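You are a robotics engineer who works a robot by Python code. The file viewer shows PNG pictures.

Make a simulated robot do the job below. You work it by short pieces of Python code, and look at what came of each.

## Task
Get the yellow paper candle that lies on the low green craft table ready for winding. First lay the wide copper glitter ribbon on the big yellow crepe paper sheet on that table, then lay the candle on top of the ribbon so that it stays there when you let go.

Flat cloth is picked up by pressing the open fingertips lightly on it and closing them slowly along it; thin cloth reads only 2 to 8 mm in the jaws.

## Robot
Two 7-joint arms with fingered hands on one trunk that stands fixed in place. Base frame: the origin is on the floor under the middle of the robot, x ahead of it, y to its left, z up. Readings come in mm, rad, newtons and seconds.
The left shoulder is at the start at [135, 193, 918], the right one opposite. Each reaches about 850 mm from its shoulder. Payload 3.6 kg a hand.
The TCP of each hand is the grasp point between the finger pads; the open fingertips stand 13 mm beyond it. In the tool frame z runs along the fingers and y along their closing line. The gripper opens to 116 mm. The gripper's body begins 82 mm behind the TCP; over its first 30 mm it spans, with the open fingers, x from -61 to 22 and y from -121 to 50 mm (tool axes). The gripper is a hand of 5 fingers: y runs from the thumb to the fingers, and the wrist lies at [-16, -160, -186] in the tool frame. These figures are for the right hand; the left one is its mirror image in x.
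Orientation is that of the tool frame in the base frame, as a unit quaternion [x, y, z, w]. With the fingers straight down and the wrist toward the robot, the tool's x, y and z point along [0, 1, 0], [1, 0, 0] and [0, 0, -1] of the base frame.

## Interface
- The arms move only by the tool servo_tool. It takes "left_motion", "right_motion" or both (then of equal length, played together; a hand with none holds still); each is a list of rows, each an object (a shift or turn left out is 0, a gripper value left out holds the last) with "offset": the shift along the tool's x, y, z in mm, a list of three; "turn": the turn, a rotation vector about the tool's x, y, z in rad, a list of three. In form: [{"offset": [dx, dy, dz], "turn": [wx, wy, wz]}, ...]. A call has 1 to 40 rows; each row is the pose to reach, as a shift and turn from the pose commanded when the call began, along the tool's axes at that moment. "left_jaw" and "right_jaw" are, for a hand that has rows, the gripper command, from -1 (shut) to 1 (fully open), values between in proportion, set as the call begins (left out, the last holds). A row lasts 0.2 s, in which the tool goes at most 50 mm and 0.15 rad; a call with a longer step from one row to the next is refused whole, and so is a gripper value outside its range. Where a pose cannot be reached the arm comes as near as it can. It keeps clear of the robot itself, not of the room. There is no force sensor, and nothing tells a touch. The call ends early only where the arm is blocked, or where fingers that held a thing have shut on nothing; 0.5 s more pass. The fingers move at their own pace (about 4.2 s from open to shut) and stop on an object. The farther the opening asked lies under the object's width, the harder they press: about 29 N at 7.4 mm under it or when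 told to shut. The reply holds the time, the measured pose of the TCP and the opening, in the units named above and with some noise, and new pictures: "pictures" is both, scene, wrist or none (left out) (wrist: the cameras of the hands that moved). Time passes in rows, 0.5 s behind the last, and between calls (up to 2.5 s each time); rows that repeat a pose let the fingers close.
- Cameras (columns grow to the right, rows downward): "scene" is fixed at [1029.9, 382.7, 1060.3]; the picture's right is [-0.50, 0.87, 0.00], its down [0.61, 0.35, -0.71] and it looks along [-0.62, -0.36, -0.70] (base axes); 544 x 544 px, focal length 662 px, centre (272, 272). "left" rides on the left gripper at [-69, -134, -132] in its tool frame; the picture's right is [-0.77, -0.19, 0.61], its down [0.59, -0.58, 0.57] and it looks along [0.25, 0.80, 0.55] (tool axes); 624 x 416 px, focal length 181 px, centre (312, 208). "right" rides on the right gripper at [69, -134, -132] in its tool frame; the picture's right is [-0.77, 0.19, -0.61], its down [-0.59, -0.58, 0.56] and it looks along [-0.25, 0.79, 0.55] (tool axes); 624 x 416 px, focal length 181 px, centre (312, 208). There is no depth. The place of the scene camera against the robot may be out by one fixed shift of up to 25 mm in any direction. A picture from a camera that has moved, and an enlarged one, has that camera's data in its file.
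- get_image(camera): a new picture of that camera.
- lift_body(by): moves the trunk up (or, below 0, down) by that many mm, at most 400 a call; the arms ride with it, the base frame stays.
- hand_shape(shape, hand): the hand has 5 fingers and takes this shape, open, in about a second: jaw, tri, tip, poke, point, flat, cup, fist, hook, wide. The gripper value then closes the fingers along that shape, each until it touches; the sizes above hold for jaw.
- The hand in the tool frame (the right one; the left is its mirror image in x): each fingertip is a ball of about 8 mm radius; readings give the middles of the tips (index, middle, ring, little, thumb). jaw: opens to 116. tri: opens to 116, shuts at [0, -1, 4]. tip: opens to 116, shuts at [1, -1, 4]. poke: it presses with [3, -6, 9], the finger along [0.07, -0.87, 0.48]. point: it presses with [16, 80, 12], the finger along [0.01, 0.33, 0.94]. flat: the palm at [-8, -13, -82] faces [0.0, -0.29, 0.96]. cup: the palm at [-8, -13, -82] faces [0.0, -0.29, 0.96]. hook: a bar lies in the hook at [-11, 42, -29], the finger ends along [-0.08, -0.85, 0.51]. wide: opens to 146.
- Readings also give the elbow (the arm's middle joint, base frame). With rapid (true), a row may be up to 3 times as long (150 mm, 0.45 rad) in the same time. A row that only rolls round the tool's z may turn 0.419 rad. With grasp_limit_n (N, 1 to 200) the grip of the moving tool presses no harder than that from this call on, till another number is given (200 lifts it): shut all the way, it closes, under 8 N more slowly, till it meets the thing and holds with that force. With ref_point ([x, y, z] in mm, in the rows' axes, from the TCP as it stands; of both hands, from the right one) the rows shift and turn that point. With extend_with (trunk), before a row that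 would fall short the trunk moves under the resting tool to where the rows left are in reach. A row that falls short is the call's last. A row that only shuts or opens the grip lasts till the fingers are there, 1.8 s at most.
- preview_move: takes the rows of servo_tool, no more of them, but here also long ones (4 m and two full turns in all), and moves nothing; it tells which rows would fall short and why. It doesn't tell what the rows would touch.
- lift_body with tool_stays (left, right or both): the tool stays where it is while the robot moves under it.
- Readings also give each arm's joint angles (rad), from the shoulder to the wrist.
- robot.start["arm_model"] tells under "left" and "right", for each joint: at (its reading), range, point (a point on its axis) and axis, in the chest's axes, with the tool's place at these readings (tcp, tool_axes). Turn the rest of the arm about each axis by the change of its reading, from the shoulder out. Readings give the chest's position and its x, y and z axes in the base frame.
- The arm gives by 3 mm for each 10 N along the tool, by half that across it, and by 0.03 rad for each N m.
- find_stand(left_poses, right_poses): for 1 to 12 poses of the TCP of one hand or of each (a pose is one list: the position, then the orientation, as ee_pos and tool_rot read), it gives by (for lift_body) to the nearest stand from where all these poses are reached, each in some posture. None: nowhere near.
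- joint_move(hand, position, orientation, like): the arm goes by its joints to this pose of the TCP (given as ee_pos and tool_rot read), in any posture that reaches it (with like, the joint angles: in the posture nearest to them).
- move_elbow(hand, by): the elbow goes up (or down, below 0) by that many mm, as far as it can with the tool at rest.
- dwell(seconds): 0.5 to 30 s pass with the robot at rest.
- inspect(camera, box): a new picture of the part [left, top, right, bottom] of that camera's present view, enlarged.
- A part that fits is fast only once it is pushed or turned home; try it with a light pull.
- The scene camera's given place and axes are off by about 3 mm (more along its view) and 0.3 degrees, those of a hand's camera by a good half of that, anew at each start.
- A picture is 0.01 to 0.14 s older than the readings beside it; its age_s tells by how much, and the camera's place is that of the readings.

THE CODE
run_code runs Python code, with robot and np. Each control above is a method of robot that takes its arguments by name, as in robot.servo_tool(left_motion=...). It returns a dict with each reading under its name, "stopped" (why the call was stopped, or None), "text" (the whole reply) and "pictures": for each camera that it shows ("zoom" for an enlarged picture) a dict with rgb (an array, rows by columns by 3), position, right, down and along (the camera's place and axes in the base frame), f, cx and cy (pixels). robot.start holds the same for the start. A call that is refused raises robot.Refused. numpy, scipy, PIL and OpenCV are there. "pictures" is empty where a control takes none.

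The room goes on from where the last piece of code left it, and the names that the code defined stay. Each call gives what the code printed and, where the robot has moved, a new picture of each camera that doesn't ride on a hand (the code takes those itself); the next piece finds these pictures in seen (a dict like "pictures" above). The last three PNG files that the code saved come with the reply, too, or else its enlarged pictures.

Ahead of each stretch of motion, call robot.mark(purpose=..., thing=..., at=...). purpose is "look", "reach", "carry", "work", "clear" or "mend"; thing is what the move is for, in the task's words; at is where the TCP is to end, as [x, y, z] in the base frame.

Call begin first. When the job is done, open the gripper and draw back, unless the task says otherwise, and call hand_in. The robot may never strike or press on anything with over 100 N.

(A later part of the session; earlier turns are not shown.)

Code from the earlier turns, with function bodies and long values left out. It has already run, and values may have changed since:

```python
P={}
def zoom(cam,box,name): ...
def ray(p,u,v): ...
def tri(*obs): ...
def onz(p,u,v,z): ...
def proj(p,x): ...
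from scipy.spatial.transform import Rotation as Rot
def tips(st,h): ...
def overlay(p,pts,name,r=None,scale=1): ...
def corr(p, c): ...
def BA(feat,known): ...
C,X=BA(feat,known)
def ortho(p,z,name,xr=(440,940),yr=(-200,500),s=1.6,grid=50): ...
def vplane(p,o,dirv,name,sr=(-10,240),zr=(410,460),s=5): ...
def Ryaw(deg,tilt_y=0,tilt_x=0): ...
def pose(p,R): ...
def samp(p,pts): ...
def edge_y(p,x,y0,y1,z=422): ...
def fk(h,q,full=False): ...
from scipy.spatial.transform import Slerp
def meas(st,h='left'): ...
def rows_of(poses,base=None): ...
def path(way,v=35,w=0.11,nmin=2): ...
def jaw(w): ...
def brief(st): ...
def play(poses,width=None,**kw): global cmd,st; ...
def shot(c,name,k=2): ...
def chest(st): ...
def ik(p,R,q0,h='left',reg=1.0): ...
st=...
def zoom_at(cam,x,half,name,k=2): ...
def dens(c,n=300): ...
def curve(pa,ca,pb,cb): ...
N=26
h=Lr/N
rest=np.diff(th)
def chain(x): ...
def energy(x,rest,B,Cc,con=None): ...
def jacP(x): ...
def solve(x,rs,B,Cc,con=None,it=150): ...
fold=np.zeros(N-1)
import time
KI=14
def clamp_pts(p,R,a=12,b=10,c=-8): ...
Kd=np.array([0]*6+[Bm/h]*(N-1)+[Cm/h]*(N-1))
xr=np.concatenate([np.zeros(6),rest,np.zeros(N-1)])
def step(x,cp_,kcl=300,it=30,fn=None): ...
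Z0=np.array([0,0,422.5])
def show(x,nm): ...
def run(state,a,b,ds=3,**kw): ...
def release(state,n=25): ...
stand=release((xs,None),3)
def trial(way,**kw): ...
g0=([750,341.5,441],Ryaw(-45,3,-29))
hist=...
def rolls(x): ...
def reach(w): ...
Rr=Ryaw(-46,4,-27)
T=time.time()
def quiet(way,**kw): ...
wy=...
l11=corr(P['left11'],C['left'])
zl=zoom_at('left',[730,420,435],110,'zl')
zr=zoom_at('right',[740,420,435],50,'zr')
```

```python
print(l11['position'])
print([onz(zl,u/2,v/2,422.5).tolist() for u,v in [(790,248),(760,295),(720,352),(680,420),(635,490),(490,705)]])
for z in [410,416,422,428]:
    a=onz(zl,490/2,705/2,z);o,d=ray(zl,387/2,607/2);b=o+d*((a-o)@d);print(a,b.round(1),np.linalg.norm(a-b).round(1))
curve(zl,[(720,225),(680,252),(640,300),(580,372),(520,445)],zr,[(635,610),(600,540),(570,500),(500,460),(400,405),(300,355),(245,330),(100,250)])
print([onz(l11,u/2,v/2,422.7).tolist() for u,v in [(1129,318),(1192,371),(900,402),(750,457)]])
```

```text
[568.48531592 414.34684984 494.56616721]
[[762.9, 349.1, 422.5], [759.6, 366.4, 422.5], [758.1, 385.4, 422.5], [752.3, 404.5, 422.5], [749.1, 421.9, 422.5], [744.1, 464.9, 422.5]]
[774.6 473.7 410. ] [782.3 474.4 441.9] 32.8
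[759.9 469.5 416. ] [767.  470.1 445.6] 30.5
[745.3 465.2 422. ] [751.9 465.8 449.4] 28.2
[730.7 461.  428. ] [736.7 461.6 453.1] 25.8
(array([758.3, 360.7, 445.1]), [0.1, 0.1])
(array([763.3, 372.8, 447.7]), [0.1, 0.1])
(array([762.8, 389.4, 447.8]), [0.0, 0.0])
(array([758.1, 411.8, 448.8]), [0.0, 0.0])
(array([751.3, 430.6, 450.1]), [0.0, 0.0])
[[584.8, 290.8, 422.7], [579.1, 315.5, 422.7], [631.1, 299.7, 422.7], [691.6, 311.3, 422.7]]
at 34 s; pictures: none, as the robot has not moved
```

```python
def setmodel(B,Cc):
    global Kd,xr
    Kd=np.array([0]*6+[B/h]*(N-1)+[Cc/h]*(N-1));xr=np.zeros(6+2*(N-1))
def kink(deg):
    if deg is None: Kd[5+KI+1]=Kd[6];xr[5+KI+1]=0
    else: Kd[5+KI+1]=1e5;xr[5+KI+1]=np.radians(deg)
CL=dict(a=12,b=10,c=-8)
def run(state,A,Bq,ds=3):
    x,fn=state;n=int(max(np.linalg.norm(np.array(Bq[0])-A[0])/ds,Rot.from_matrix(A[1].T@Bq[1]).magnitude()/.04))+1;s=Slerp([0,1],Rot.from_matrix([A[1],Bq[1]]))
    for u in list(np.arange(1,n+1)/n)+[1,1,1]: x,fn=step(x,clamp_pts(np.array(A[0])*(1-u)+u*np.array(Bq[0])-Z0,s(u).as_matrix(),**CL),fn=fn,it=15)
    return x,fn
def trial(way,kk=20):
    s=stand;prev=([750,341.5,437],Ryaw(-45,-12,10));kink(kk)
    for w in way: s=run(s,prev,w);prev=w;show(s[0],str(w[0]))
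    kink(None);s=release(s);show(s[0],'released');return s
for B in [5e3,7e3,1e4]:
    x=np.zeros(6+2*(N-1));x[6:5+N]=fold;x[2]=-chain(x)[0][...,2].min()/50
    x=solve(x,0*rest,B,1.2e5);Ps=chain(x)[0];print(B,'height',Ps[...,2].max().round(1),'len',np.ptp(Ps[...,0]).round(),Ps[6:,0,2].round())
    E0=energy(x,0*rest,B,1.2e5)[0];o=[]
    for a in [10,20,30,40,50,60,70]:
        x=solve(x,0*rest,B,1.2e5,(np.arange(13,20),25*np.sin(np.radians(a))),80);o.append(round(energy(x,0*rest,B,1.2e5)[0]-E0,3))
    print('   barrier',np.array(o))
print('obs: hang tail (603,321,38) end (665,365,92); 7: tail (612,228,5) roll155 end (678,348,3); 8: tail (598,270,6) roll 27 end (679,368,3); 9: tail (588,290) end (682,365,7)')
for B,mu in [(7e3,.6),(1.5e4,.6),(1.5e4,.3)]:
    setmodel(B,1.2e5);print('==',B,mu);_=trial(hist)
```

```text
5000.0 height 13.8 len 212.0 [-0. -0. -0. -0. -0. -0. -0. -0. -0.  3.  9. 14. 11. -0. -0. -0. -0. -0.
 -0. -0.]
   barrier [0.022 0.062 0.107 0.15  0.189 0.154 0.153]
7000.0 height 16.1 len 210.0 [-0. -0. -0. -0. -0. -0. -0. -0.  2.  7. 13. 16. 10. -0. -0. -0. -0. -0.
 -0. -0.]
   barrier [0.021 0.059 0.103 0.144 0.179 0.126 0.115]
10000.0 height 17.9 len 208.0 [-0. -0. -0. -0. -0. -0. -0.  1.  5. 11. 17. 18.  9. -0. -0. -0. -0. -0.
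 -0. -0.]
   barrier [0.018 0.055 0.096 0.134 0.085 0.025 0.063]
obs: hang tail (603,321,38) end (665,365,92); 7: tail (612,228,5) roll155 end (678,348,3); 8: tail (598,270,6) roll 27 end (679,368,3); 9: tail (588,290) end (682,365,7)
== 7000.0 0.6
[750, 341.5, 441] tail [583. 303.  -0.] s72 [653. 319.   2.] apex [755. 386.  14.] end [677. 405.  12.] roll [0, 9, 41, 53, 83, 107, 109]
[720, 330, 620] tail [667. 342.  34.] s72 [686. 329. 103.] apex [713. 352. 170.] end [682. 353.  92.] roll [90, 90, 78, 49, 61, 89, 89]
[693.7, 327.5, 605] tail [641. 340.  19.] s72 [660. 327.  88.] apex [687. 349. 155.] end [656. 350.  77.] roll [90, 90, 78, 49, 61, 89, 89]
[692, 268, 577] tail [638. 306.   4.] s72 [652. 271.  62.] apex [685. 290. 127.] end [654. 291.  50.] roll [152, 96, 87, 49, 61, 89, 89]
[703, 298, 535] tail [638. 305.   5.] s72 [644. 262.  33.] apex [696. 320.  85.] end [665. 320.   8.] roll [154, 48, 66, 49, 61, 89, 90]
[717, 338, 486.6] tail [611. 284.  11.] s72 [672. 256.  16.] apex [706. 366.  43.] end [663. 326.   6.] roll [120, 88, 58, 51, 62, 140, 152]
[709, 376, 487.3] tail [602. 292.   3.] s72 [643. 350.   6.] apex [705. 399.  36.] end [662. 347.   4.] roll [16, 29, 85, 50, 73, 151, 158]
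[733, 373.5, 456] tail [605. 291.  11.] s72 [649. 347.  11.] apex [722. 404.  16.] end [658. 354.   8.] roll [60, 68, 105, 53, 81, 138, 142]
[740, 353, 450] tail [608. 288.  12.] s72 [653. 344.  12.] apex [730. 390.  17.] end [656. 360.  10.] roll [84, 89, 102, 52, 83, 120, 122]
released tail [609. 287.  12.] s72 [654. 343.  12.] apex [733. 389.  12.] end [659. 355.  12.] roll [88, 90, 90, 90, 89, 91, 91]
== 15000.0 0.6
[750, 341.5, 441] tail [582. 303.  -0.] s72 [652. 319.   2.] apex [755. 386.  14.] end [677. 406.  12.] roll [0, 10, 42, 53, 83, 108, 110]
[720, 330, 620] tail [668. 340.  35.] s72 [686. 327. 103.] apex [715. 357. 172.] end [686. 359.  93.] roll [90, 89, 69, 49, 43, 87, 88]
[693.7, 327.5, 605] tail [642. 337.  20.] s72 [660. 324.  88.] apex [689. 354. 157.] end [660. 356.  78.] roll [90, 89, 69, 49, 43, 87, 88]
[692, 268, 577] tail [639. 303.   4.] s72 [651. 267.  63.] apex [687. 295. 129.] end [658. 297.  51.] roll [150, 97, 76, 49, 43, 87, 88]
[703, 298, 535] tail [639. 302.   5.] s72 [644. 256.  36.] apex [698. 325.  87.] end [669. 326.   9.] roll [156, 51, 55, 49, 43, 87, 88]
[717, 338, 486.6] tail [615. 283.  10.] s72 [675. 253.  18.] apex [710. 372.  46.] end [668. 336.   5.] roll [123, 86, 59, 51, 47, 139, 156]
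[709, 376, 487.3] tail [603. 274.   4.] s72 [639. 337.   7.] apex [708. 403.  37.] end [665. 350.   4.] roll [21, 35, 65, 49, 59, 154, 162]
[733, 373.5, 456] tail [583. 303.   1.] s72 [645. 339.   4.] apex [726. 406.  17.] end [662. 358.   7.] roll [6, 20, 59, 53, 75, 140, 144]
[740, 353, 450] tail [585. 300.  10.] s72 [649. 333.  11.] apex [734. 393.  17.] end [660. 364.  10.] roll [56, 64, 103, 52, 78, 122, 125]
released tail [588. 294.  12.] s72 [651. 329.  12.] apex [737. 394.  12.] end [663. 358.  12.] roll [88, 88, 91, 90, 89, 92, 93]
== 15000.0 0.3
[750, 341.5, 441] tail [590. 275.   1.] s72 [658. 297.   4.] apex [755. 386.  15.] end [678. 409.  11.] roll [175, 158, 120, 53, 81, 110, 112]
[720, 330, 620] tail [668. 340.  35.] s72 [686. 327. 103.] apex [715. 357. 172.] end [686. 359.  93.] roll [90, 89, 69, 49, 43, 87, 88]
[693.7, 327.5, 605] tail [642. 337.  20.] s72 [660. 324.  88.] apex [689. 354. 157.] end [660. 356.  78.] roll [90, 89, 69, 49, 43, 87, 88]
[692, 268, 577] tail [639. 303.   4.] s72 [651. 267.  63.] apex [687. 295. 129.] end [658. 297.  51.] roll [150, 97, 77, 49, 43, 87, 88]
[703, 298, 535] tail [639. 306.   5.] s72 [645. 257.  35.] apex [698. 325.  87.] end [669. 326.   9.] roll [156, 54, 55, 49, 43, 87, 88]
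[717, 338, 486.6] tail [614. 291.  10.] s72 [673. 256.  16.] apex [710. 372.  46.] end [668. 336.   4.] roll [126, 90, 60, 51, 47, 140, 156]
[709, 376, 487.3] tail [598. 277.   3.] s72 [638. 337.   6.] apex [708. 403.  38.] end [665. 352.   3.] roll [17, 31, 60, 49, 57, 154, 162]
[733, 373.5, 456] tail [585. 294.  -0.] s72 [647. 329.   0.] apex [727. 407.  17.] end [662. 360.   6.] roll [0, 2, 37, 52, 72, 145, 149]
[740, 353, 450] tail [582. 295.  -0.] s72 [649. 321.   0.] apex [736. 392.  17.] end [660. 367.   9.] roll [0, 3, 34, 52, 76, 129, 133]
released tail [582. 296.  -0.] s72 [650. 320.   3.] apex [740. 393.  12.] end [659. 375.  12.] roll [0, 14, 50, 76, 92, 101, 102]
at 34 s; pictures: none, as the robot has not moved
```

```python
robot.mark(purpose='mend',thing='wide copper glitter ribbon',at=[746,350,449])
R1=Ryaw(-52,8,-33)
ps=path([([744,318,478],Ryaw(-49,5,-30)),([728,302,551],R1)],v=17)
pv=robot.preview_move(left_motion=rows_of(ps));print(len(ps),pv['text'])
if 'every row' in pv['text']:
    play(ps)
    zs=zoom_at('scene',[680,310,480],110,'zs');P['left12']=shot('left','left12');zr=zoom_at('right',[700,310,490],85,'zr')
```

```text
11 every row is in reach
left fingertips at the last pose, as now bent (base frame): [[725.0, 293.0, 547.0], [738.0, 305.0, 549.0], [748.0, 320.0, 555.0], [755.0, 335.0, 571.0], [725.0, 307.0, 543.0]]
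stopped None t 36.5
{'left_ee_pos': [730.1, 302.2, 549.2], 'left_tool_rot': [0.899, 0.329, 0.153, 0.247], 'left_width': 0.2, 'left_fingertips': [[-9.2, 1.9, 5.2], [9.5, 1.6, 5.1], [28.0, 0.6, -0.9], [44.2, 3.8, -17.2], [-0.3, -8.0, 2.6]], 'left_joint angles': [0.867, 1.41, -0.618, 1.307, 0.096, 0.749, 1.047], 'left_elbow': [310.8, 472.0, 733.5]}
tips [[726.6, 293.0, 544.9], [740.2, 305.7, 546.9], [750.6, 320.8, 553.4], [757.1, 335.0, 570.5], [726.9, 306.4, 542.7]]
err [ 2.1  0.2 -1.8] [-0.002  0.004 -0.004]
at 39 s; pictures: scene, zs.png, left12.png, zr.png
```

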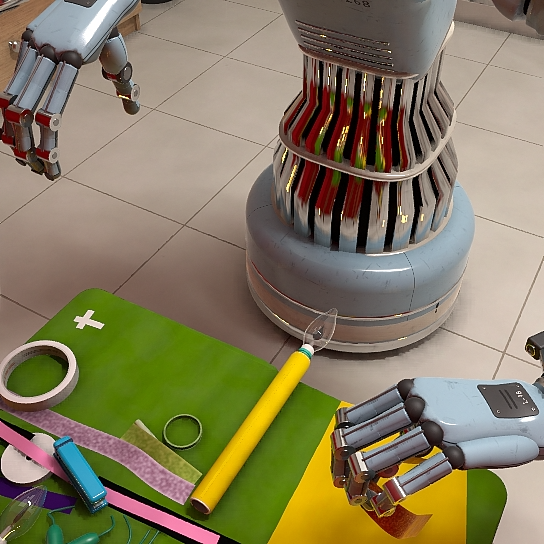

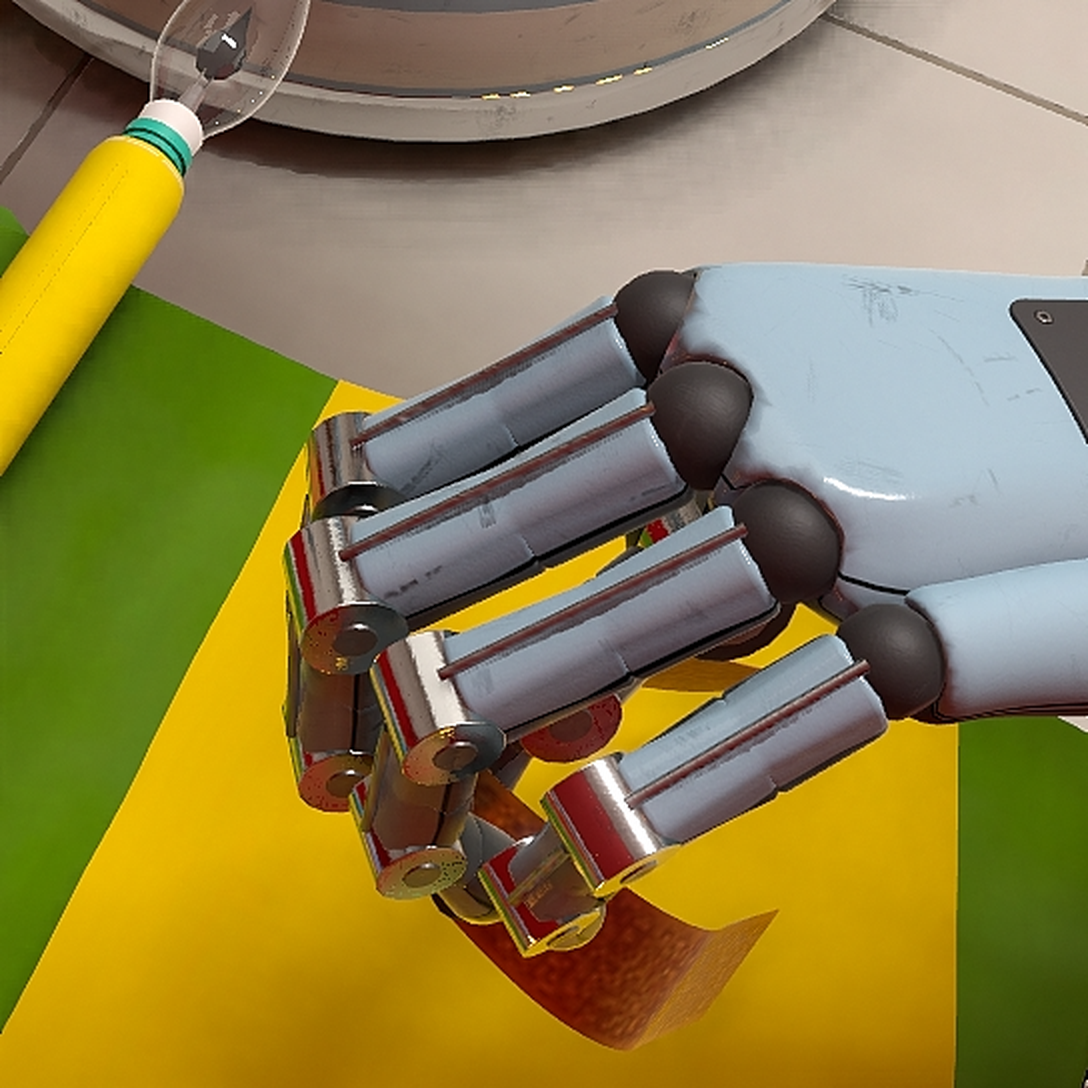

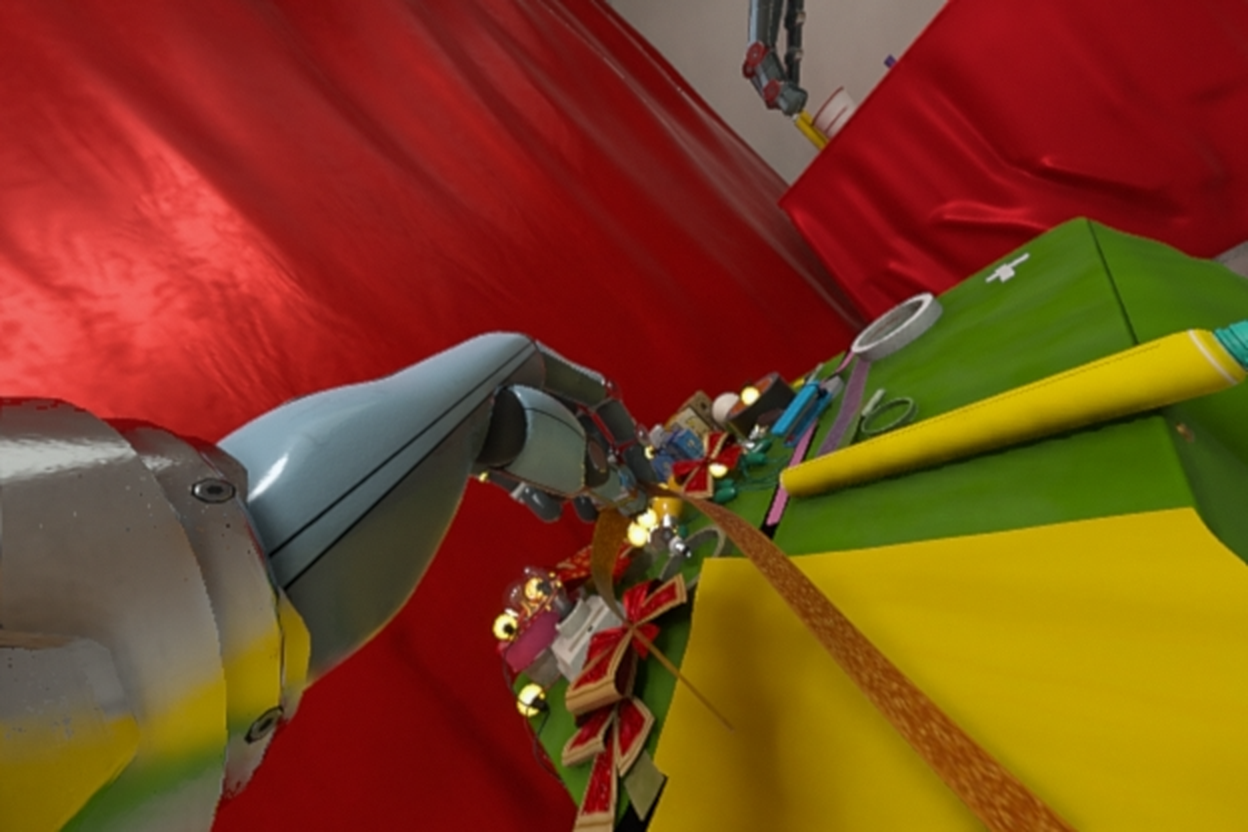

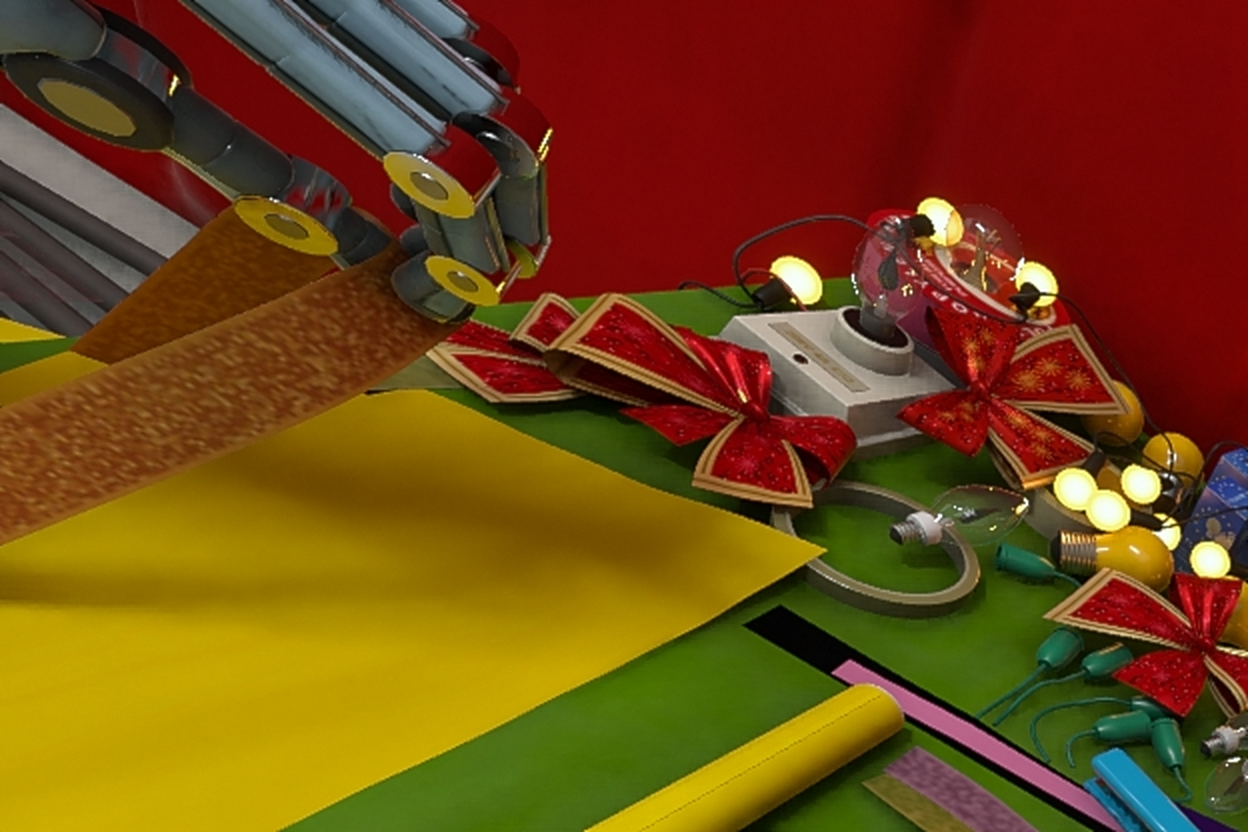

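```python
zs=zoom_at('scene',[680,310,480],110,'zs');P['left12']=shot('left','left12');zr=zoom_at('right',[700,310,490],85,'zr')
l12=corr(P['left12'],C['left']);print(l12['position'])
```

```text
[549.81819426 391.68513943 580.16875787]
at 39 s; pictures: zs.png, left12.png, zr.png
```

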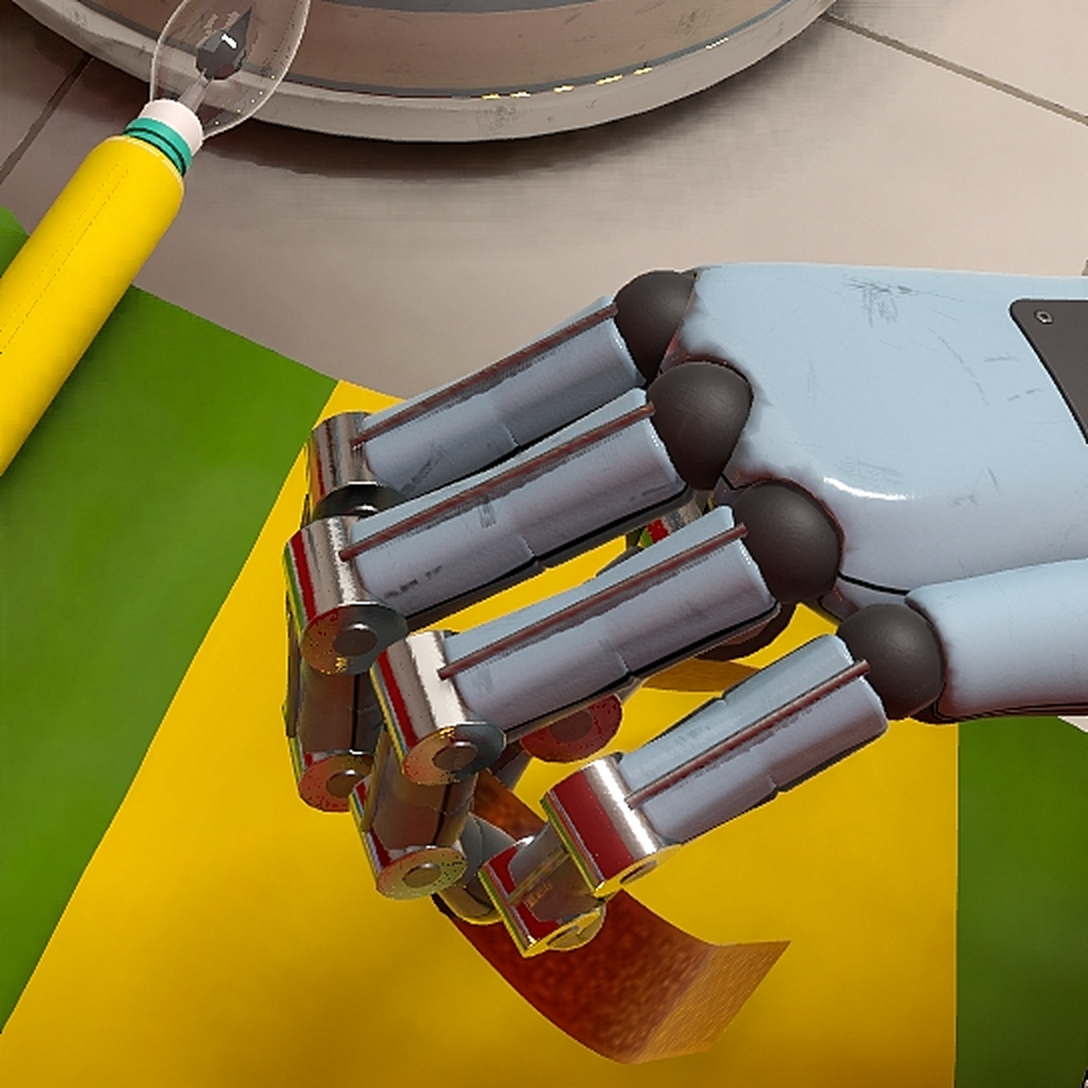

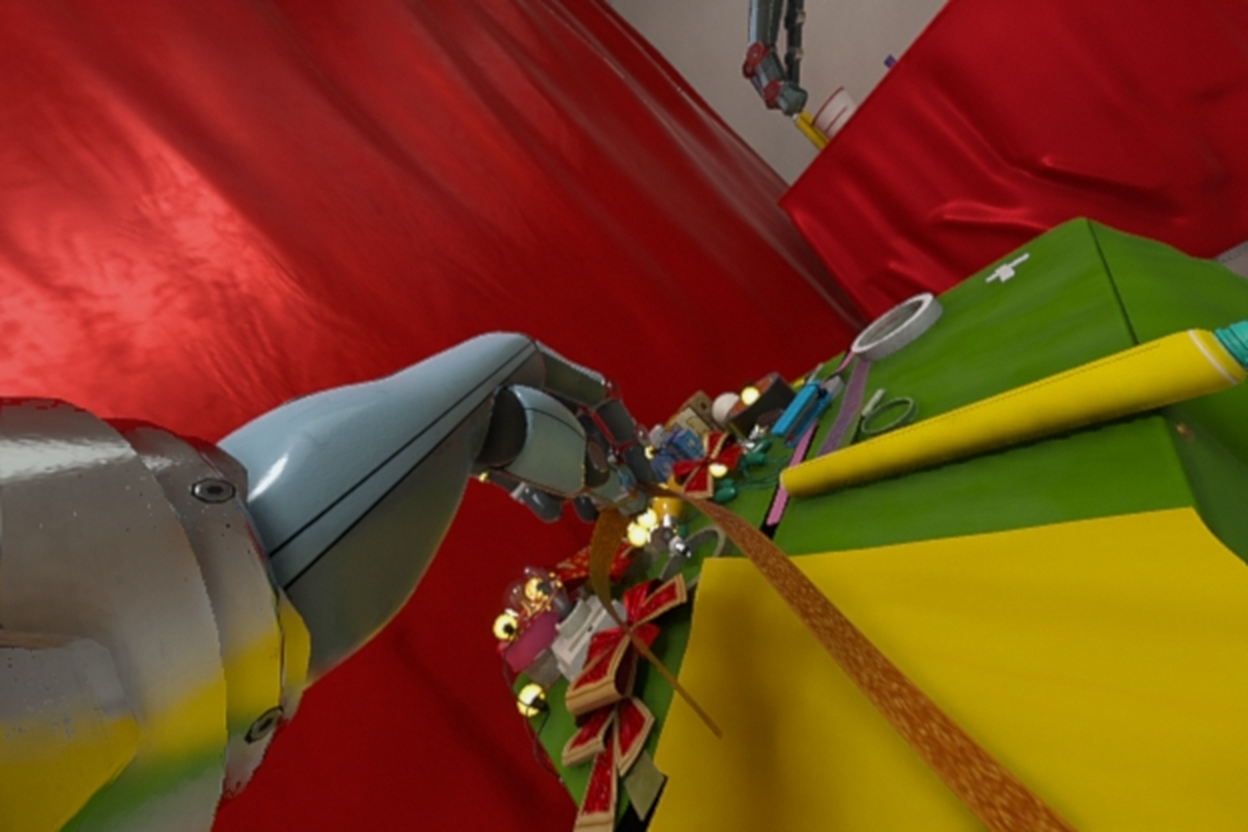

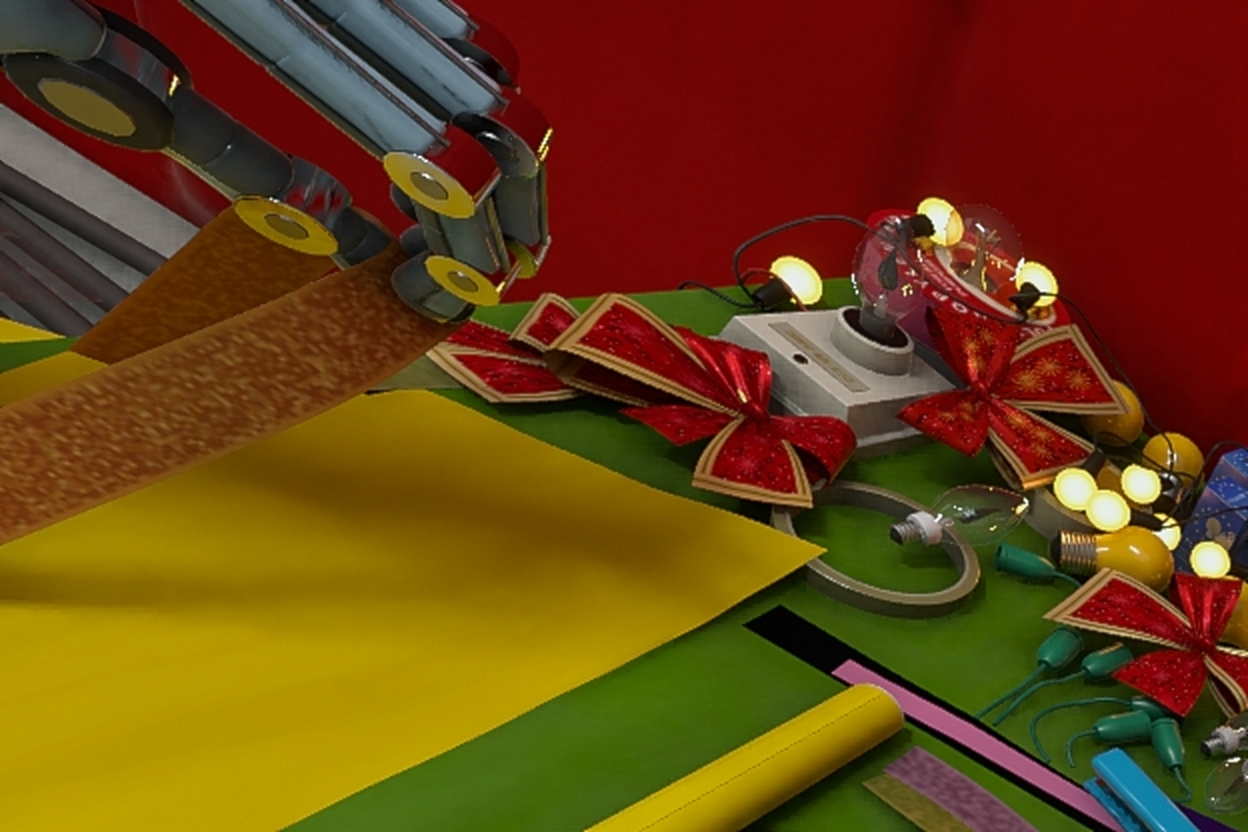

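```python
curve(zr,[(370,385),(200,453),(0,543)],l12,[(660,490),(700,497),(760,533),(820,595),(900,675),(980,750),(1068,830)])
curve(zr,[(250,308),(100,368),(0,408)],l12,[(650,485),(690,503),(720,530),(780,592),(860,688),(930,765),(992,830)])
print(tri((zs,791/2,941/2),(l12,720/2,737/2)))
curve(zs,[(707,1052),(620,1063)],l12,[(612,560),(612,600),(630,632),(675,685),(720,737)])
obs=[(l12,1,'t',[(700,497),(760,533),(820,595),(900,675),(980,750),(1068,830)]),(l12,0,'t',[(720,530),(780,592),(860,688),(930,765),(992,830)]),
(zr,0,'t',[(390,248),(250,308),(100,368),(0,408)]),(zr,1,'t',[(465,325),(370,385),(200,453),(0,543)]),
(zs,0,'s',[(620,890),(680,925),(715,945)]),(zs,1,'s',[(450,915),(530,1010),(620,1063)]),(zr,0,'s',[(235,205),(150,280),(72,350)]),(l12,0,'s',[(600,512),(590,570),(630,632),(720,737)])]
zsH=zs;pH,RH=meas(st)
def resid_x(x):
    Ps=chain(x)[0]+Z0;r=[]
    for p,e,part,uv in obs:
        E=(Ps[:KI+1] if part=='t' else Ps[KI:])[:,[e,e+2]].reshape(-1,3);Q=np.array([proj(p,a) for a in E])
        for u in np.array(uv)/2:
            A,D=Q[:-1],np.diff(Q,axis=0);tt=np.clip(((u-A)*D).sum(1)/((D**2).sum(1)+1e-9),0,1);dd=u-A-tt[:,None]*D;i=np.linalg.norm(dd,axis=1).argmin()
            r+=list(dd[i]*((E[i]-p['position'])@p['along'])/p['f'])
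    r+=list((proj(zsH,Ps[-1,2])-np.array([785,926])/2)*.4)+list((proj(zsH,Ps[-1,3])-np.array([705,1035])/2)*.4)+list((proj(l12,Ps[-1,2])-np.array([726,733])/2))
    return np.array(r)
def apply(v):
    global CL
    setmodel(np.exp(v[5])*2e4,np.exp(v[6])*1.2e5);CL=dict(a=v[0],b=v[1],c=v[2],o=v[7:10]);kink(v[3]);Kd[4+N+KI+1]=1e5;xr[4+N+KI+1]=np.radians(v[4])
def clamp_pts(p,R,a=12,b=10,c=-8,o=(-5,1,2)):
    Rc=np.array([[1,0,0],[0,0,-1],[0,1,0.]]).T
    Rc=Rot.from_euler('y',a,degrees=True).as_matrix()@Rc@Rot.from_euler('XY',[-b,c],degrees=True).as_matrix()
    loc=np.array([[-h/2,12.5,0],[-h/2,-12.5,0],[h/2,12.5,0],[h/2,-12.5,0]])
    return p+(np.array(o)+loc@Rc.T)@R.T
def hang(v,x):
    apply(v);cpn=clamp_pts(pH-Z0+[0,0,200],RH,**CL)
    for i in range(60):
        x2,_=step(x,cpn,it=6,fn=np.zeros(4*N));d=np.abs(chain(x2)[0]-chain(x)[0]).max();x=x2
        if d<.004: break
    return x
v0=np.array([0,15,-20,45,0,0,0,-5,0,2.]);apply(v0);mu=.5
s=run(stand,([750,341.5,437],Ryaw(-45,-12,10)),g0);s=run(s,g0,(pH+[0,0,200],RH),ds=6);xh=hang(v0,s[0])
def down(x): x=x.copy();x[2]-=4;return x
sig=np.array([20,20,20,30,15,.4,.6,3,2,4]);v=v0.copy();T=time.time()
for it in range(7):
    xh=hang(v,xh);r=np.concatenate([resid_x(down(xh))/1.5,(v-v0)/sig]);Jc=[]
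    for k in range(10):
        w=v.copy();w[k]+=sig[k]*.08;Jc.append((np.concatenate([resid_x(down(hang(w,xh)))/1.5,(w-v0)/sig])-r)/.08)
    Jc=np.array(Jc).T;print(it,(r@r).round(1),v.round(2));v=v-sig*np.linalg.solve(Jc.T@Jc+3*np.eye(10),Jc.T@r)
xh=hang(v,xh);show(down(xh),'hang');print(time.time()-T)
```

```text
(array([703.4, 288.2, 520.6]), [0.2, 0.2])
(array([670.6, 301.9, 490.7]), [0.1, 0.1])
(array([639.1, 324.3, 447. ]), [0.1, 0.1])
(array([691.2, 305.6, 534.2]), [0.1, 0.1])
(array([666.1, 318.3, 507.3]), [0.0, 0.0])
(array([651.6, 328.7, 488.1]), [0.1, 0.1])
(array([689.9, 365.5, 472.5]), [0.3, 0.3])
(array([715. , 359.8, 466.7]), [0.0, 0.0])
(array([745.7, 349. , 510.2]), [0.0, 0.0])
0 21676.7 [  0.  15. -20.  45.   0.   0.   0.  -5.   0.   2.]
1 32780.5 [ 25.01  10.87 -75.12  72.65   5.5    3.21   0.34 -13.16  -3.1   -3.92]
2 7028.1 [   2.95   22.02 -109.62  149.73   26.63    3.91   -0.54  -52.71    6.22
   -7.53]
3 5061.1 [-10.7   18.91 -96.15 139.29 -24.9    3.22   0.74 -36.82  13.38 -17.69]
4 9840.3 [  4.73  17.01 -63.54  96.04  21.43   0.37   0.39 -20.63  13.35 -11.86]
5 22674.4 [  8.95  23.8  -70.83  66.1    5.07   2.64   0.86 -16.38  10.1   -6.41]
6 4538.4 [ -3.89  19.15 -85.42 118.03  11.92   2.28   1.93 -33.3   21.67 -15.84]
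hang tail [643. 350.   3.] s72 [670. 317.  61.] apex [751. 306. 123.] end [760. 318.  41.] roll [89, 87, 77, 63, 3, 16, 20]
7.6518614292144775
at 39 s; pictures: none, as the robot has not moved
```

```python
def init_x(v):
    apply(v);x=xr.copy();x[5+KI-3:5+KI+1]=.15;x[5+KI+2:5+KI+6]=.2
    Ps,_,_,_,Rs=chain(x);cpn=clamp_pts(pH-Z0+[0,0,200],RH,**CL)
    ex=(cpn[2]-cpn[0])/h;ey=(cpn[0]-cpn[1])/25;Rw=np.array([ex,ey,np.cross(ex,ey)]).T@Rs[KI].T
    x[3:6]=Rot.from_matrix(Rw).as_euler('ZYX');x[:3]=(cpn.mean(0)-Rw@Ps[KI].mean(0))/50;return x
res=[]
for a in [-15,0,15]:
  for c in [-20,0,15]:
    for kk in [20,50]:
        v=np.array([a,15,c,kk,0,0,0,-5,0,2.]);x=hang(v,init_x(v));r=resid_x(down(x));res.append((r@r,v,x));show(down(x),f'{a} {c} {kk} {r@r:.0f}')
res.sort(key=lambda t:t[0]);_,v,xh=res[0];v0=v.copy();lam=10
def rr(v,x):
    x=hang(v,x);return np.concatenate([resid_x(down(x))/1.5,(v-v0)/sig]),x
r,xh=rr(v,xh)
for it in range(14):
    Jc=[]
    for k in range(10):
        w=v.copy();w[k]+=sig[k]*.08;Jc.append((rr(w,xh)[0]-r)/.08)
    Jc=np.array(Jc).T
    for _ in range(8):
        w=v-sig*np.linalg.solve(Jc.T@Jc+lam*np.eye(10),Jc.T@r);r2,x2=rr(w,xh)
        if r2@r2<r@r: v,r,xh=w,r2,x2;lam/=3;break
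        lam*=5
    print(it,(r@r).round(1),v.round(2))
show(down(xh),'hang')
```

```text
-15 -20 20 59511 tail [701. 330. -36.] s72 [704. 314.  34.] apex [746. 329.  97.] end [722. 360.  23.] roll [89, 89, 61, 39, 49, 86, 87]
-15 -20 50 55964 tail [701. 330. -36.] s72 [704. 314.  33.] apex [738. 331.  92.] end [709. 364.  20.] roll [89, 89, 61, 39, 59, 87, 88]
-15 0 20 57056 tail [697. 323. -34.] s72 [701. 308.  36.] apex [740. 332.  92.] end [713. 364.  19.] roll [89, 89, 57, 39, 55, 86, 88]
-15 0 50 55983 tail [697. 323. -35.] s72 [702. 308.  35.] apex [730. 332.  88.] end [700. 368.  19.] roll [89, 89, 57, 39, 66, 87, 88]
-15 15 20 57340 tail [694. 318. -33.] s72 [700. 304.  38.] apex [735. 333.  89.] end [705. 366.  18.] roll [89, 89, 54, 41, 60, 87, 88]
-15 15 50 58099 tail [694. 318. -33.] s72 [700. 305.  37.] apex [724. 331.  86.] end [693. 370.  19.] roll [89, 89, 54, 41, 73, 88, 88]
0 -20 20 49431 tail [693. 328. -37.] s72 [701. 311.  32.] apex [740. 332. 101.] end [710. 354.  26.] roll [89, 89, 64, 42, 44, 85, 87]
0 -20 50 48830 tail [693. 328. -37.] s72 [701. 311.  32.] apex [732. 332.  95.] end [697. 354.  22.] roll [89, 89, 64, 42, 53, 86, 87]
0 0 20 55058 tail [691. 318. -36.] s72 [700. 304.  34.] apex [734. 334.  96.] end [701. 355.  22.] roll [89, 89, 60, 39, 50, 86, 87]
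0 0 50 56320 tail [691. 318. -36.] s72 [700. 304.  34.] apex [725. 332.  91.] end [687. 354.  20.] roll [89, 89, 61, 39, 60, 87, 88]
0 15 20 60454 tail [690. 312. -35.] s72 [700. 299.  35.] apex [729. 334.  92.] end [693. 355.  20.] roll [89, 89, 57, 39, 54, 86, 87]
0 15 50 63352 tail [690. 312. -35.] s72 [700. 299.  35.] apex [720. 331.  88.] end [679. 354.  19.] roll [89, 89, 57, 39, 65, 87, 88]
15 -20 20 49111 tail [686. 322. -38.] s72 [698. 307.  31.] apex [733. 333. 105.] end [703. 344.  28.] roll [89, 89, 67, 42, 40, 85, 87]
15 -20 50 50362 tail [686. 322. -38.] s72 [698. 307.  31.] apex [726. 332.  98.] end [692. 342.  22.] roll [89, 89, 68, 42, 49, 86, 87]
15 0 20 62544 tail [688. 310. -38.] s72 [700. 299.  32.] apex [728. 334.  99.] end [695. 344.  23.] roll [89, 89, 64, 37, 45, 86, 87]
15 0 50 65630 tail [688. 311. -38.] s72 [700. 299.  32.] apex [721. 331.  93.] end [683. 341.  19.] roll [89, 89, 64, 37, 55, 87, 88]
15 15 20 73598 tail [689. 303. -37.] s72 [701. 294.  33.] apex [724. 333.  95.] end [689. 343.  19.] roll [89, 89, 60, 35, 50, 86, 87]
15 15 50 78490 tail [689. 304. -37.] s72 [701. 294.  33.] apex [716. 329.  89.] end [676. 339.  16.] roll [89, 89, 61, 35, 61, 87, 88]
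0 7388.3 [  6.5    4.25 -36.67  28.27  -8.21   1.75   0.64 -14.53  -1.1   -6.2 ]
1 977.9 [  6.03   0.54 -29.    19.1  -13.28   0.94   1.5  -18.84   3.22  -5.13]
2 715.9 [ 15.67  -8.79 -34.9   20.56 -21.89   0.6    1.42  -8.65   1.88   0.43]
3 354.3 [ 14.48  -7.06 -46.21  41.46 -17.     0.79   1.4   -6.64   1.7    2.16]
4 319.8 [ 16.06 -11.59 -44.38  34.41 -19.99   0.6    1.29  -2.69   1.     3.02]
5 312.2 [ 15.7  -11.91 -44.59  36.32 -20.3    0.6    1.32  -2.41   0.56   3.08]
6 311.4 [ 16.41 -13.59 -47.92  40.29 -20.97   0.64   1.23  -1.47   0.49   3.73]
7 308.8 [ 16.38 -12.76 -49.89  42.2  -19.9    0.65   1.23  -1.46   0.31   3.86]
8 308.8 [ 16.37 -13.21 -49.9   42.18 -20.26   0.65   1.22  -1.4    0.31   3.9 ]
9 308.8 [ 16.36 -13.24 -49.9   42.18 -20.27   0.65   1.22  -1.4    0.31   3.9 ]
10 308.8 [ 16.36 -13.24 -49.9   42.18 -20.27   0.65   1.22  -1.4    0.31   3.9 ]
11 308.8 [ 16.36 -13.24 -49.9   42.18 -20.27   0.65   1.22  -1.4    0.31   3.9 ]
12 308.8 [ 16.36 -13.24 -49.9   42.18 -20.27   0.65   1.22  -1.4    0.31   3.9 ]
13 308.8 [ 16.36 -13.24 -49.9   42.18 -20.27   0.65   1.22  -1.4    0.31   3.9 ]
hang tail [615. 352.  14.] s72 [656. 317.  62.] apex [740. 337. 112.] end [701. 363.  43.] roll [88, 85, 72, 86, 42, 78, 81]
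at 39 s; pictures: none, as the robot has not moved
```

```python
import os;print(os.cpu_count())
vF=v.copy();xF=down(xh)
def trial(way,v=None,verbose=True):
    apply(vF if v is None else v);s=(xF,None);prev=(pH,RH)
    for w in way:
        s=run(s,prev,w,ds=4);prev=w
        if verbose: show(s[0],str(np.round(w[0]).tolist()))
    r0=rolls(s[0]);held=s
    kink(None);Kd[4+N+KI+1]=Kd[-1];xr[:]=0
    s=release(s,25);r=rolls(s[0])
    if verbose: show(s[0],'released')
    return held,s
for mu in [0.5,0.9]:
    for wy in [[([735,280,530],Ryaw(-52,8,-33)),([742,295,490],Ryaw(-52,11,-35)),([745,350,450],Ryaw(-52,14,-35))],
               [([735,280,530],Ryaw(-45,8,-36)),([745,295,490],Ryaw(-42,8,-40)),([750,350,450],Ryaw(-42,8,-40))],
               [([735,280,530],Ryaw(-40,0,-36)),([745,295,490],Ryaw(-35,-5,-40)),([750,350,450],Ryaw(-35,-5,-40))]]:
        print('==',mu,[reach(w) for w in wy]);_=trial(wy)
```

```text
2
== 0.5 [np.float64(517.0), np.float64(542.0), np.float64(586.0)]
[735, 280, 530] tail [614. 344.  10.] s72 [656. 301.  48.] apex [745. 315.  93.] end [706. 341.  24.] roll [104, 94, 84, 87, 42, 78, 80]
[742, 295, 490] tail [610. 334.   9.] s72 [659. 282.  13.] apex [758. 334.  64.] end [710. 356.   6.] roll [130, 119, 87, 90, 42, 90, 116]
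[745, 350, 450] tail [602. 309.  12.] s72 [672. 294.  11.] apex [766. 389.  30.] end [711. 358.   8.] roll [100, 98, 62, 92, 47, 131, 135]
released tail [603. 312.  12.] s72 [673. 297.  12.] apex [782. 371.  12.] end [704. 378.  12.] roll [90, 89, 90, 90, 89, 91, 92]
== 0.5 [np.float64(496.0), np.float64(527.0), np.float64(581.0)]
[735, 280, 530] tail [613. 340.   9.] s72 [657. 298.  47.] apex [741. 315.  92.] end [701. 337.  22.] roll [111, 99, 88, 85, 41, 78, 81]
[745, 295, 490] tail [611. 331.   9.] s72 [663. 282.  13.] apex [757. 337.  63.] end [707. 351.   6.] roll [132, 121, 89, 84, 42, 94, 122]
[750, 350, 450] tail [606. 301.  12.] s72 [677. 295.  11.] apex [765. 391.  26.] end [708. 353.   9.] roll [106, 104, 72, 83, 50, 132, 134]
released tail [606. 305.  12.] s72 [678. 298.  12.] apex [780. 374.  12.] end [702. 368.  12.] roll [90, 89, 90, 90, 89, 91, 92]
== 0.5 [np.float64(500.0), np.float64(538.0), np.float64(592.0)]
[735, 280, 530] tail [617. 347.   9.] s72 [658. 304.  49.] apex [742. 316.  90.] end [701. 341.  22.] roll [101, 92, 82, 80, 45, 79, 81]
[745, 295, 490] tail [616. 341.  10.] s72 [657. 286.  19.] apex [760. 336.  59.] end [709. 357.   7.] roll [123, 105, 84, 77, 47, 98, 123]
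[750, 350, 450] tail [601. 311.  12.] s72 [672. 296.  11.] apex [771. 391.  24.] end [710. 358.   9.] roll [104, 102, 73, 77, 52, 130, 133]
released tail [602. 315.  12.] s72 [672. 300.  12.] apex [782. 370.  12.] end [704. 374.  12.] roll [90, 89, 90, 90, 89, 91, 92]
== 0.9 [np.float64(517.0), np.float64(542.0), np.float64(586.0)]
[735, 280, 530] tail [615. 344.  10.] s72 [656. 301.  48.] apex [745. 315.  93.] end [706. 341.  24.] roll [105, 94, 84, 87, 42, 78, 80]
[742, 295, 490] tail [611. 334.  10.] s72 [659. 282.  13.] apex [758. 334.  64.] end [710. 354.   6.] roll [129, 118, 87, 90, 42, 91, 119]
[745, 350, 450] tail [603. 316.  12.] s72 [671. 294.  12.] apex [766. 388.  29.] end [711. 356.   8.] roll [97, 92, 54, 92, 47, 133, 136]
released tail [603. 317.  12.] s72 [671. 295.  12.] apex [782. 374.  12.] end [711. 358.  12.] roll [90, 89, 90, 90, 89, 91, 92]
== 0.9 [np.float64(496.0), np.float64(527.0), np.float64(581.0)]
[735, 280, 530] tail [613. 340.   9.] s72 [657. 298.  47.] apex [741. 315.  92.] end [701. 337.  22.] roll [111, 99, 88, 85, 41, 78, 81]
[745, 295, 490] tail [611. 331.   9.] s72 [662. 282.  13.] apex [757. 337.  63.] end [707. 349.   6.] roll [132, 121, 89, 84, 41, 95, 125]
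[750, 350, 450] tail [604. 299.  12.] s72 [676. 293.  11.] apex [766. 391.  25.] end [709. 351.   9.] roll [105, 103, 72, 84, 50, 132, 135]
released tail [604. 304.  12.] s72 [676. 297.  12.] apex [779. 377.  12.] end [713. 348.  12.] roll [90, 89, 90, 90, 89, 91, 92]
== 0.9 [np.float64(500.0), np.float64(538.0), np.float64(592.0)]
[735, 280, 530] tail [617. 347.   9.] s72 [658. 304.  49.] apex [742. 316.  90.] end [701. 341.  22.] roll [101, 92, 82, 80, 45, 79, 81]
[745, 295, 490] tail [616. 341.  10.] s72 [657. 285.  19.] apex [760. 336.  59.] end [709. 355.   6.] roll [122, 105, 84, 77, 46, 99, 125]
[750, 350, 450] tail [600. 311.  12.] s72 [670. 296.  11.] apex [771. 390.  23.] end [710. 357.   9.] roll [103, 101, 72, 77, 52, 132, 134]
released tail [601. 315.  12.] s72 [671. 299.  12.] apex [782. 374.  12.] end [713. 353.  12.] roll [90, 89, 90, 90, 89, 91, 92]
at 39 s; pictures: none, as the robot has not moved
```

```python
def equil(x,cp_,Fe,it=120):
    kc=30;kcl=300;lam=.02
    def En(x,Pp): return h/4*Pp[:,2].sum()+.5*kc*(np.minimum(Pp[:,2],0)**2).sum()+.5*Kd@(x-xr)**2+.5*kcl*((Pp[4*KI:4*KI+4]-cp_)**2).sum()-(Fe*Pp).sum()
    for k in range(it):
        Ps,J=jacP(x);Pp=Ps.reshape(-1,3);J=J.reshape(-1,len(x));Gd=-Fe.copy();W=np.zeros_like(Pp)
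        Gd[:,2]+=h/4+kc*np.minimum(Pp[:,2],0);W[:,2]+=kc*(Pp[:,2]<0);Gd[4*KI:4*KI+4]+=kcl*(Pp[4*KI:4*KI+4]-cp_);W[4*KI:4*KI+4]+=kcl
        g=J.T@Gd.ravel()+Kd*(x-xr);E=En(x,Pp)
        for _ in range(10):
            dx=-np.linalg.solve((J.T*(W.ravel()+lam))@J+np.diag(Kd),g)
            if np.abs(J@dx).max()<8 and En(x+dx,chain(x+dx)[0].reshape(-1,3))<=E: break
            lam*=3
        x=x+dx;lam=max(lam/3,1e-4)
        if np.abs(J@dx).max()<.005 and lam<.02: break
    return x
pL,RL=np.array([750.3,339.9,440.]),Rot.from_quat([0.898,0.371,0.119,0.202]).as_matrix()
def init_x(cpn,low):
    x=xr.copy()
    if low: x[4+N+KI-8:4+N+KI+1]=.09
    else: x[5+KI+2:5+KI+6]=.2
    Ps,_,_,_,Rs=chain(x);ex=(cpn[2]-cpn[0])/h;ey=(cpn[0]-cpn[1])/25;Rw=np.array([ex,ey,np.cross(ex,ey)]).T@Rs[KI].T
    x[3:6]=Rot.from_matrix(Rw).as_euler('ZYX');x[:3]=(cpn.mean(0)-Rw@Ps[KI].mean(0))/50;return x
def near3(E,u):
    A,D=E[:-1],np.diff(E,axis=0);tt=np.clip(((u-A)*D).sum(1)/((D**2).sum(1)+1e-9),0,1);dd=u-A-tt[:,None]*D;i=np.linalg.norm(dd,axis=1).argmin();return dd[i],i
def resid_low(x):
    Ps=chain(x)[0]+Z0;E0=Ps[:,[0,2]].reshape(-1,3);E1=Ps[:,[1,3]].reshape(-1,3);r=list(Ps[0,1]-[584.8,290.8,422.5])+list(Ps[0,0]-[579.1,315.5,422.5])
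    for u in [(631.1,299.7,422.5),(691.6,311.3,422.5)]: r+=list(near3(E1,np.array(u))[0])
    for u in [(758.3,360.7,445.1),(763.3,372.8,447.7),(762.8,389.4,447.8),(758.1,411.8,448.8),(751.3,430.6,450.1)]: r+=list(near3(E0,np.array(u))[0])
    Q=np.array([proj(l11,a) for a in E0[:2*KI+2]])
    for u in np.array([(1000,425),(850,462),(750,484),(690,494),(650,490)])/2:
        d,i=near3(Q,u);r+=list(d*((E0[i]-l11['position'])@l11['along'])/l11['f'])
    r+=list((proj(l11,Ps[-1,2])-np.array([418,713])/2)*.4)+list((proj(l11,Ps[-1,3])-np.array([472,765])/2)*.4)
    return np.array(r)
sig=np.array([20,20,20,30,15,.4,.6,4,2,4,25,25,40]);v0=np.array([0,15,-25,45,0,0,0,-5,0,2.,0,0,0])
def rr(v,xs=None):
    apply(v);cH=clamp_pts(pH-Z0,RH,**CL);cL=clamp_pts(pL-Z0,RL,**CL)
    if xs is None: xs=(init_x(cH,0),init_x(cL,1))
    F1=np.zeros((4*N,3));F1[1,:2]=v[10:12];F2=np.zeros((4*N,3));F2[9,1]=v[12]
    a=equil(xs[0],cH,F1);b=equil(xs[1],cL,F2)
    return np.concatenate([resid_x(a)/1.5,resid_low(b)/1.5,(v-v0)/sig]),(a,b)
T=time.time();v=v0.copy();r,xs_=rr(v);lam=100;print(r@r);show(xs_[0],'hang');show(xs_[1],'low')
for it in range(16):
    Jc=[]
    for k in range(len(v)):
        w=v.copy();w[k]+=sig[k]*.05;Jc.append((rr(w,xs_)[0]-r)/.05)
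    Jc=np.array(Jc).T
    for _ in range(6):
        w=v-sig*np.linalg.solve(Jc.T@Jc+lam*np.eye(len(v)),Jc.T@r);r2,x2=rr(w,xs_)
        if r2@r2<r@r: v,r,xs_=w,r2,x2;lam/=3;break
        lam*=5
    print(it,(r@r).round(1),v.round(1).tolist())
    if time.time()-T>90: break
show(xs_[0],'hang');show(xs_[1],'low');print(resid_x(xs_[0]).round(1),resid_low(xs_[1]).round(1))
```

```text
16489.71286919724
hang tail [634. 308.   2.] s72 [690. 314.  35.] apex [734. 332.  98.] end [701. 354.  24.] roll [11, 55, 64, 43, 50, 86, 87]
low tail [607. 237.  -0.] s72 [665. 280.   1.] apex [773. 380.   6.] end [815. 452.   2.] roll [0, 4, 27, 51, 37, 13, 9]
0 4951.0 [-4.6, 5.3, -28.6, 46.2, 0.1, 0.0, 0.1, -4.8, -0.0, 1.2, -4.7, -0.8, 18.2]
1 2185.3 [1.4, -1.3, -30.9, 39.0, -1.2, 0.1, 0.1, -4.5, 0.1, -0.0, -16.0, -0.2, 28.2]
2 998.2 [6.1, -4.1, -30.7, 30.5, -2.2, 0.4, 0.1, -3.0, 0.2, -0.6, -25.1, 4.1, 28.2]
3 796.1 [8.6, -7.0, -31.6, 27.1, -3.6, 0.5, 0.1, -3.1, 0.3, -0.5, -28.3, 6.0, 28.8]
4 724.7 [9.8, -8.4, -31.9, 26.4, -4.7, 0.5, 0.1, -3.1, 0.3, -0.3, -29.7, 7.3, 28.9]
5 694.8 [10.2, -9.0, -31.8, 26.4, -5.3, 0.5, 0.1, -3.1, 0.3, -0.2, -30.3, 7.9, 28.9]
6 679.8 [10.4, -9.4, -31.7, 26.5, -5.8, 0.5, 0.1, -3.1, 0.3, -0.1, -30.7, 8.2, 28.9]
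7 671.8 [10.6, -9.5, -31.7, 26.6, -6.0, 0.6, 0.1, -3.1, 0.3, -0.1, -30.9, 8.4, 28.9]
8 657.6 [10.9, -10.2, -31.6, 26.7, -6.7, 0.6, 0.1, -3.1, 0.3, 0.0, -31.4, 8.9, 28.9]
9 638.9 [11.1, -10.5, -31.4, 26.8, -7.1, 0.6, 0.1, -3.1, 0.3, 0.1, -31.7, 9.2, 28.9]
10 631.3 [11.2, -10.6, -31.4, 26.8, -7.3, 0.6, 0.1, -3.1, 0.3, 0.1, -31.8, 9.4, 29.0]
11 627.4 [11.3, -10.7, -31.3, 26.9, -7.4, 0.6, 0.1, -3.1, 0.3, 0.2, -31.9, 9.5, 29.0]
12 625.2 [11.3, -10.8, -31.3, 26.9, -7.5, 0.6, 0.1, -3.1, 0.3, 0.2, -31.9, 9.6, 29.0]
13 621.5 [11.4, -11.0, -31.3, 27.0, -7.7, 0.6, 0.1, -3.1, 0.3, 0.2, -32.1, 9.8, 29.0]
14 614.5 [11.5, -11.1, -31.2, 27.0, -7.9, 0.6, 0.1, -3.1, 0.3, 0.2, -32.2, 9.9, 29.1]
15 612.1 [11.5, -11.1, -31.2, 27.0, -7.9, 0.6, 0.1, -3.1, 0.3, 0.3, -32.2, 10.0, 29.1]
hang tail [614. 340.   7.] s72 [663. 322.  56.] apex [737. 340. 116.] end [699. 361.  45.] roll [41, 63, 64, 74, 38, 74, 78]
low tail [581. 301.  -0.] s72 [651. 318.   0.] apex [770. 381.  19.] end [779. 463.   7.] roll [0, 3, 32, 82, 54, 43, 38]
[ 2.  -2.6  4.4 -5.7  4.  -4.   1.6 -1.9 -0.5  0.7 -2.6  3.8  3.7 -3.4
  4.6 -4.1  2.4 -2.4  0.7 -0.8 -0.6  0.8  2.7  2.5  0.6  1.2 -0.6 -1.3
 -1.4 -3.1  6.3  1.6  1.1  2.1 -1.3 -2.6 -2.2 -4.6 -3.8  6.3 -3.6  6.9
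 -3.6  7.7 -1.   1.1 -3.4  5.9 -2.9  8.   1.2  1.7  2.3  2.2  0.7  0.7
  6.3  1.1 -4.   1.8 -3.4  2.7 -1.4  3.4 -1.1 -0.9  1.9  1.1 -1.2 -2.5] [ -0.3  -1.6  -0.1  -0.6  -2.   -0.1   0.2  -0.9   0.1   2.5  -3.7  -0.2
  -2.2  -0.5  -9.9   0.8  -1.2  -5.6   0.2  -0.4  -1.7  -3.8   1.2   5.
 -11.5   2.6   9.7   0.1   0.3  -0.4  -1.4  -0.4  -1.7  -0.2  -1.   -0.1
   1.4   4.8  -0.3   0.4 -12.1]
at 39 s; pictures: none, as the robot has not moved
```

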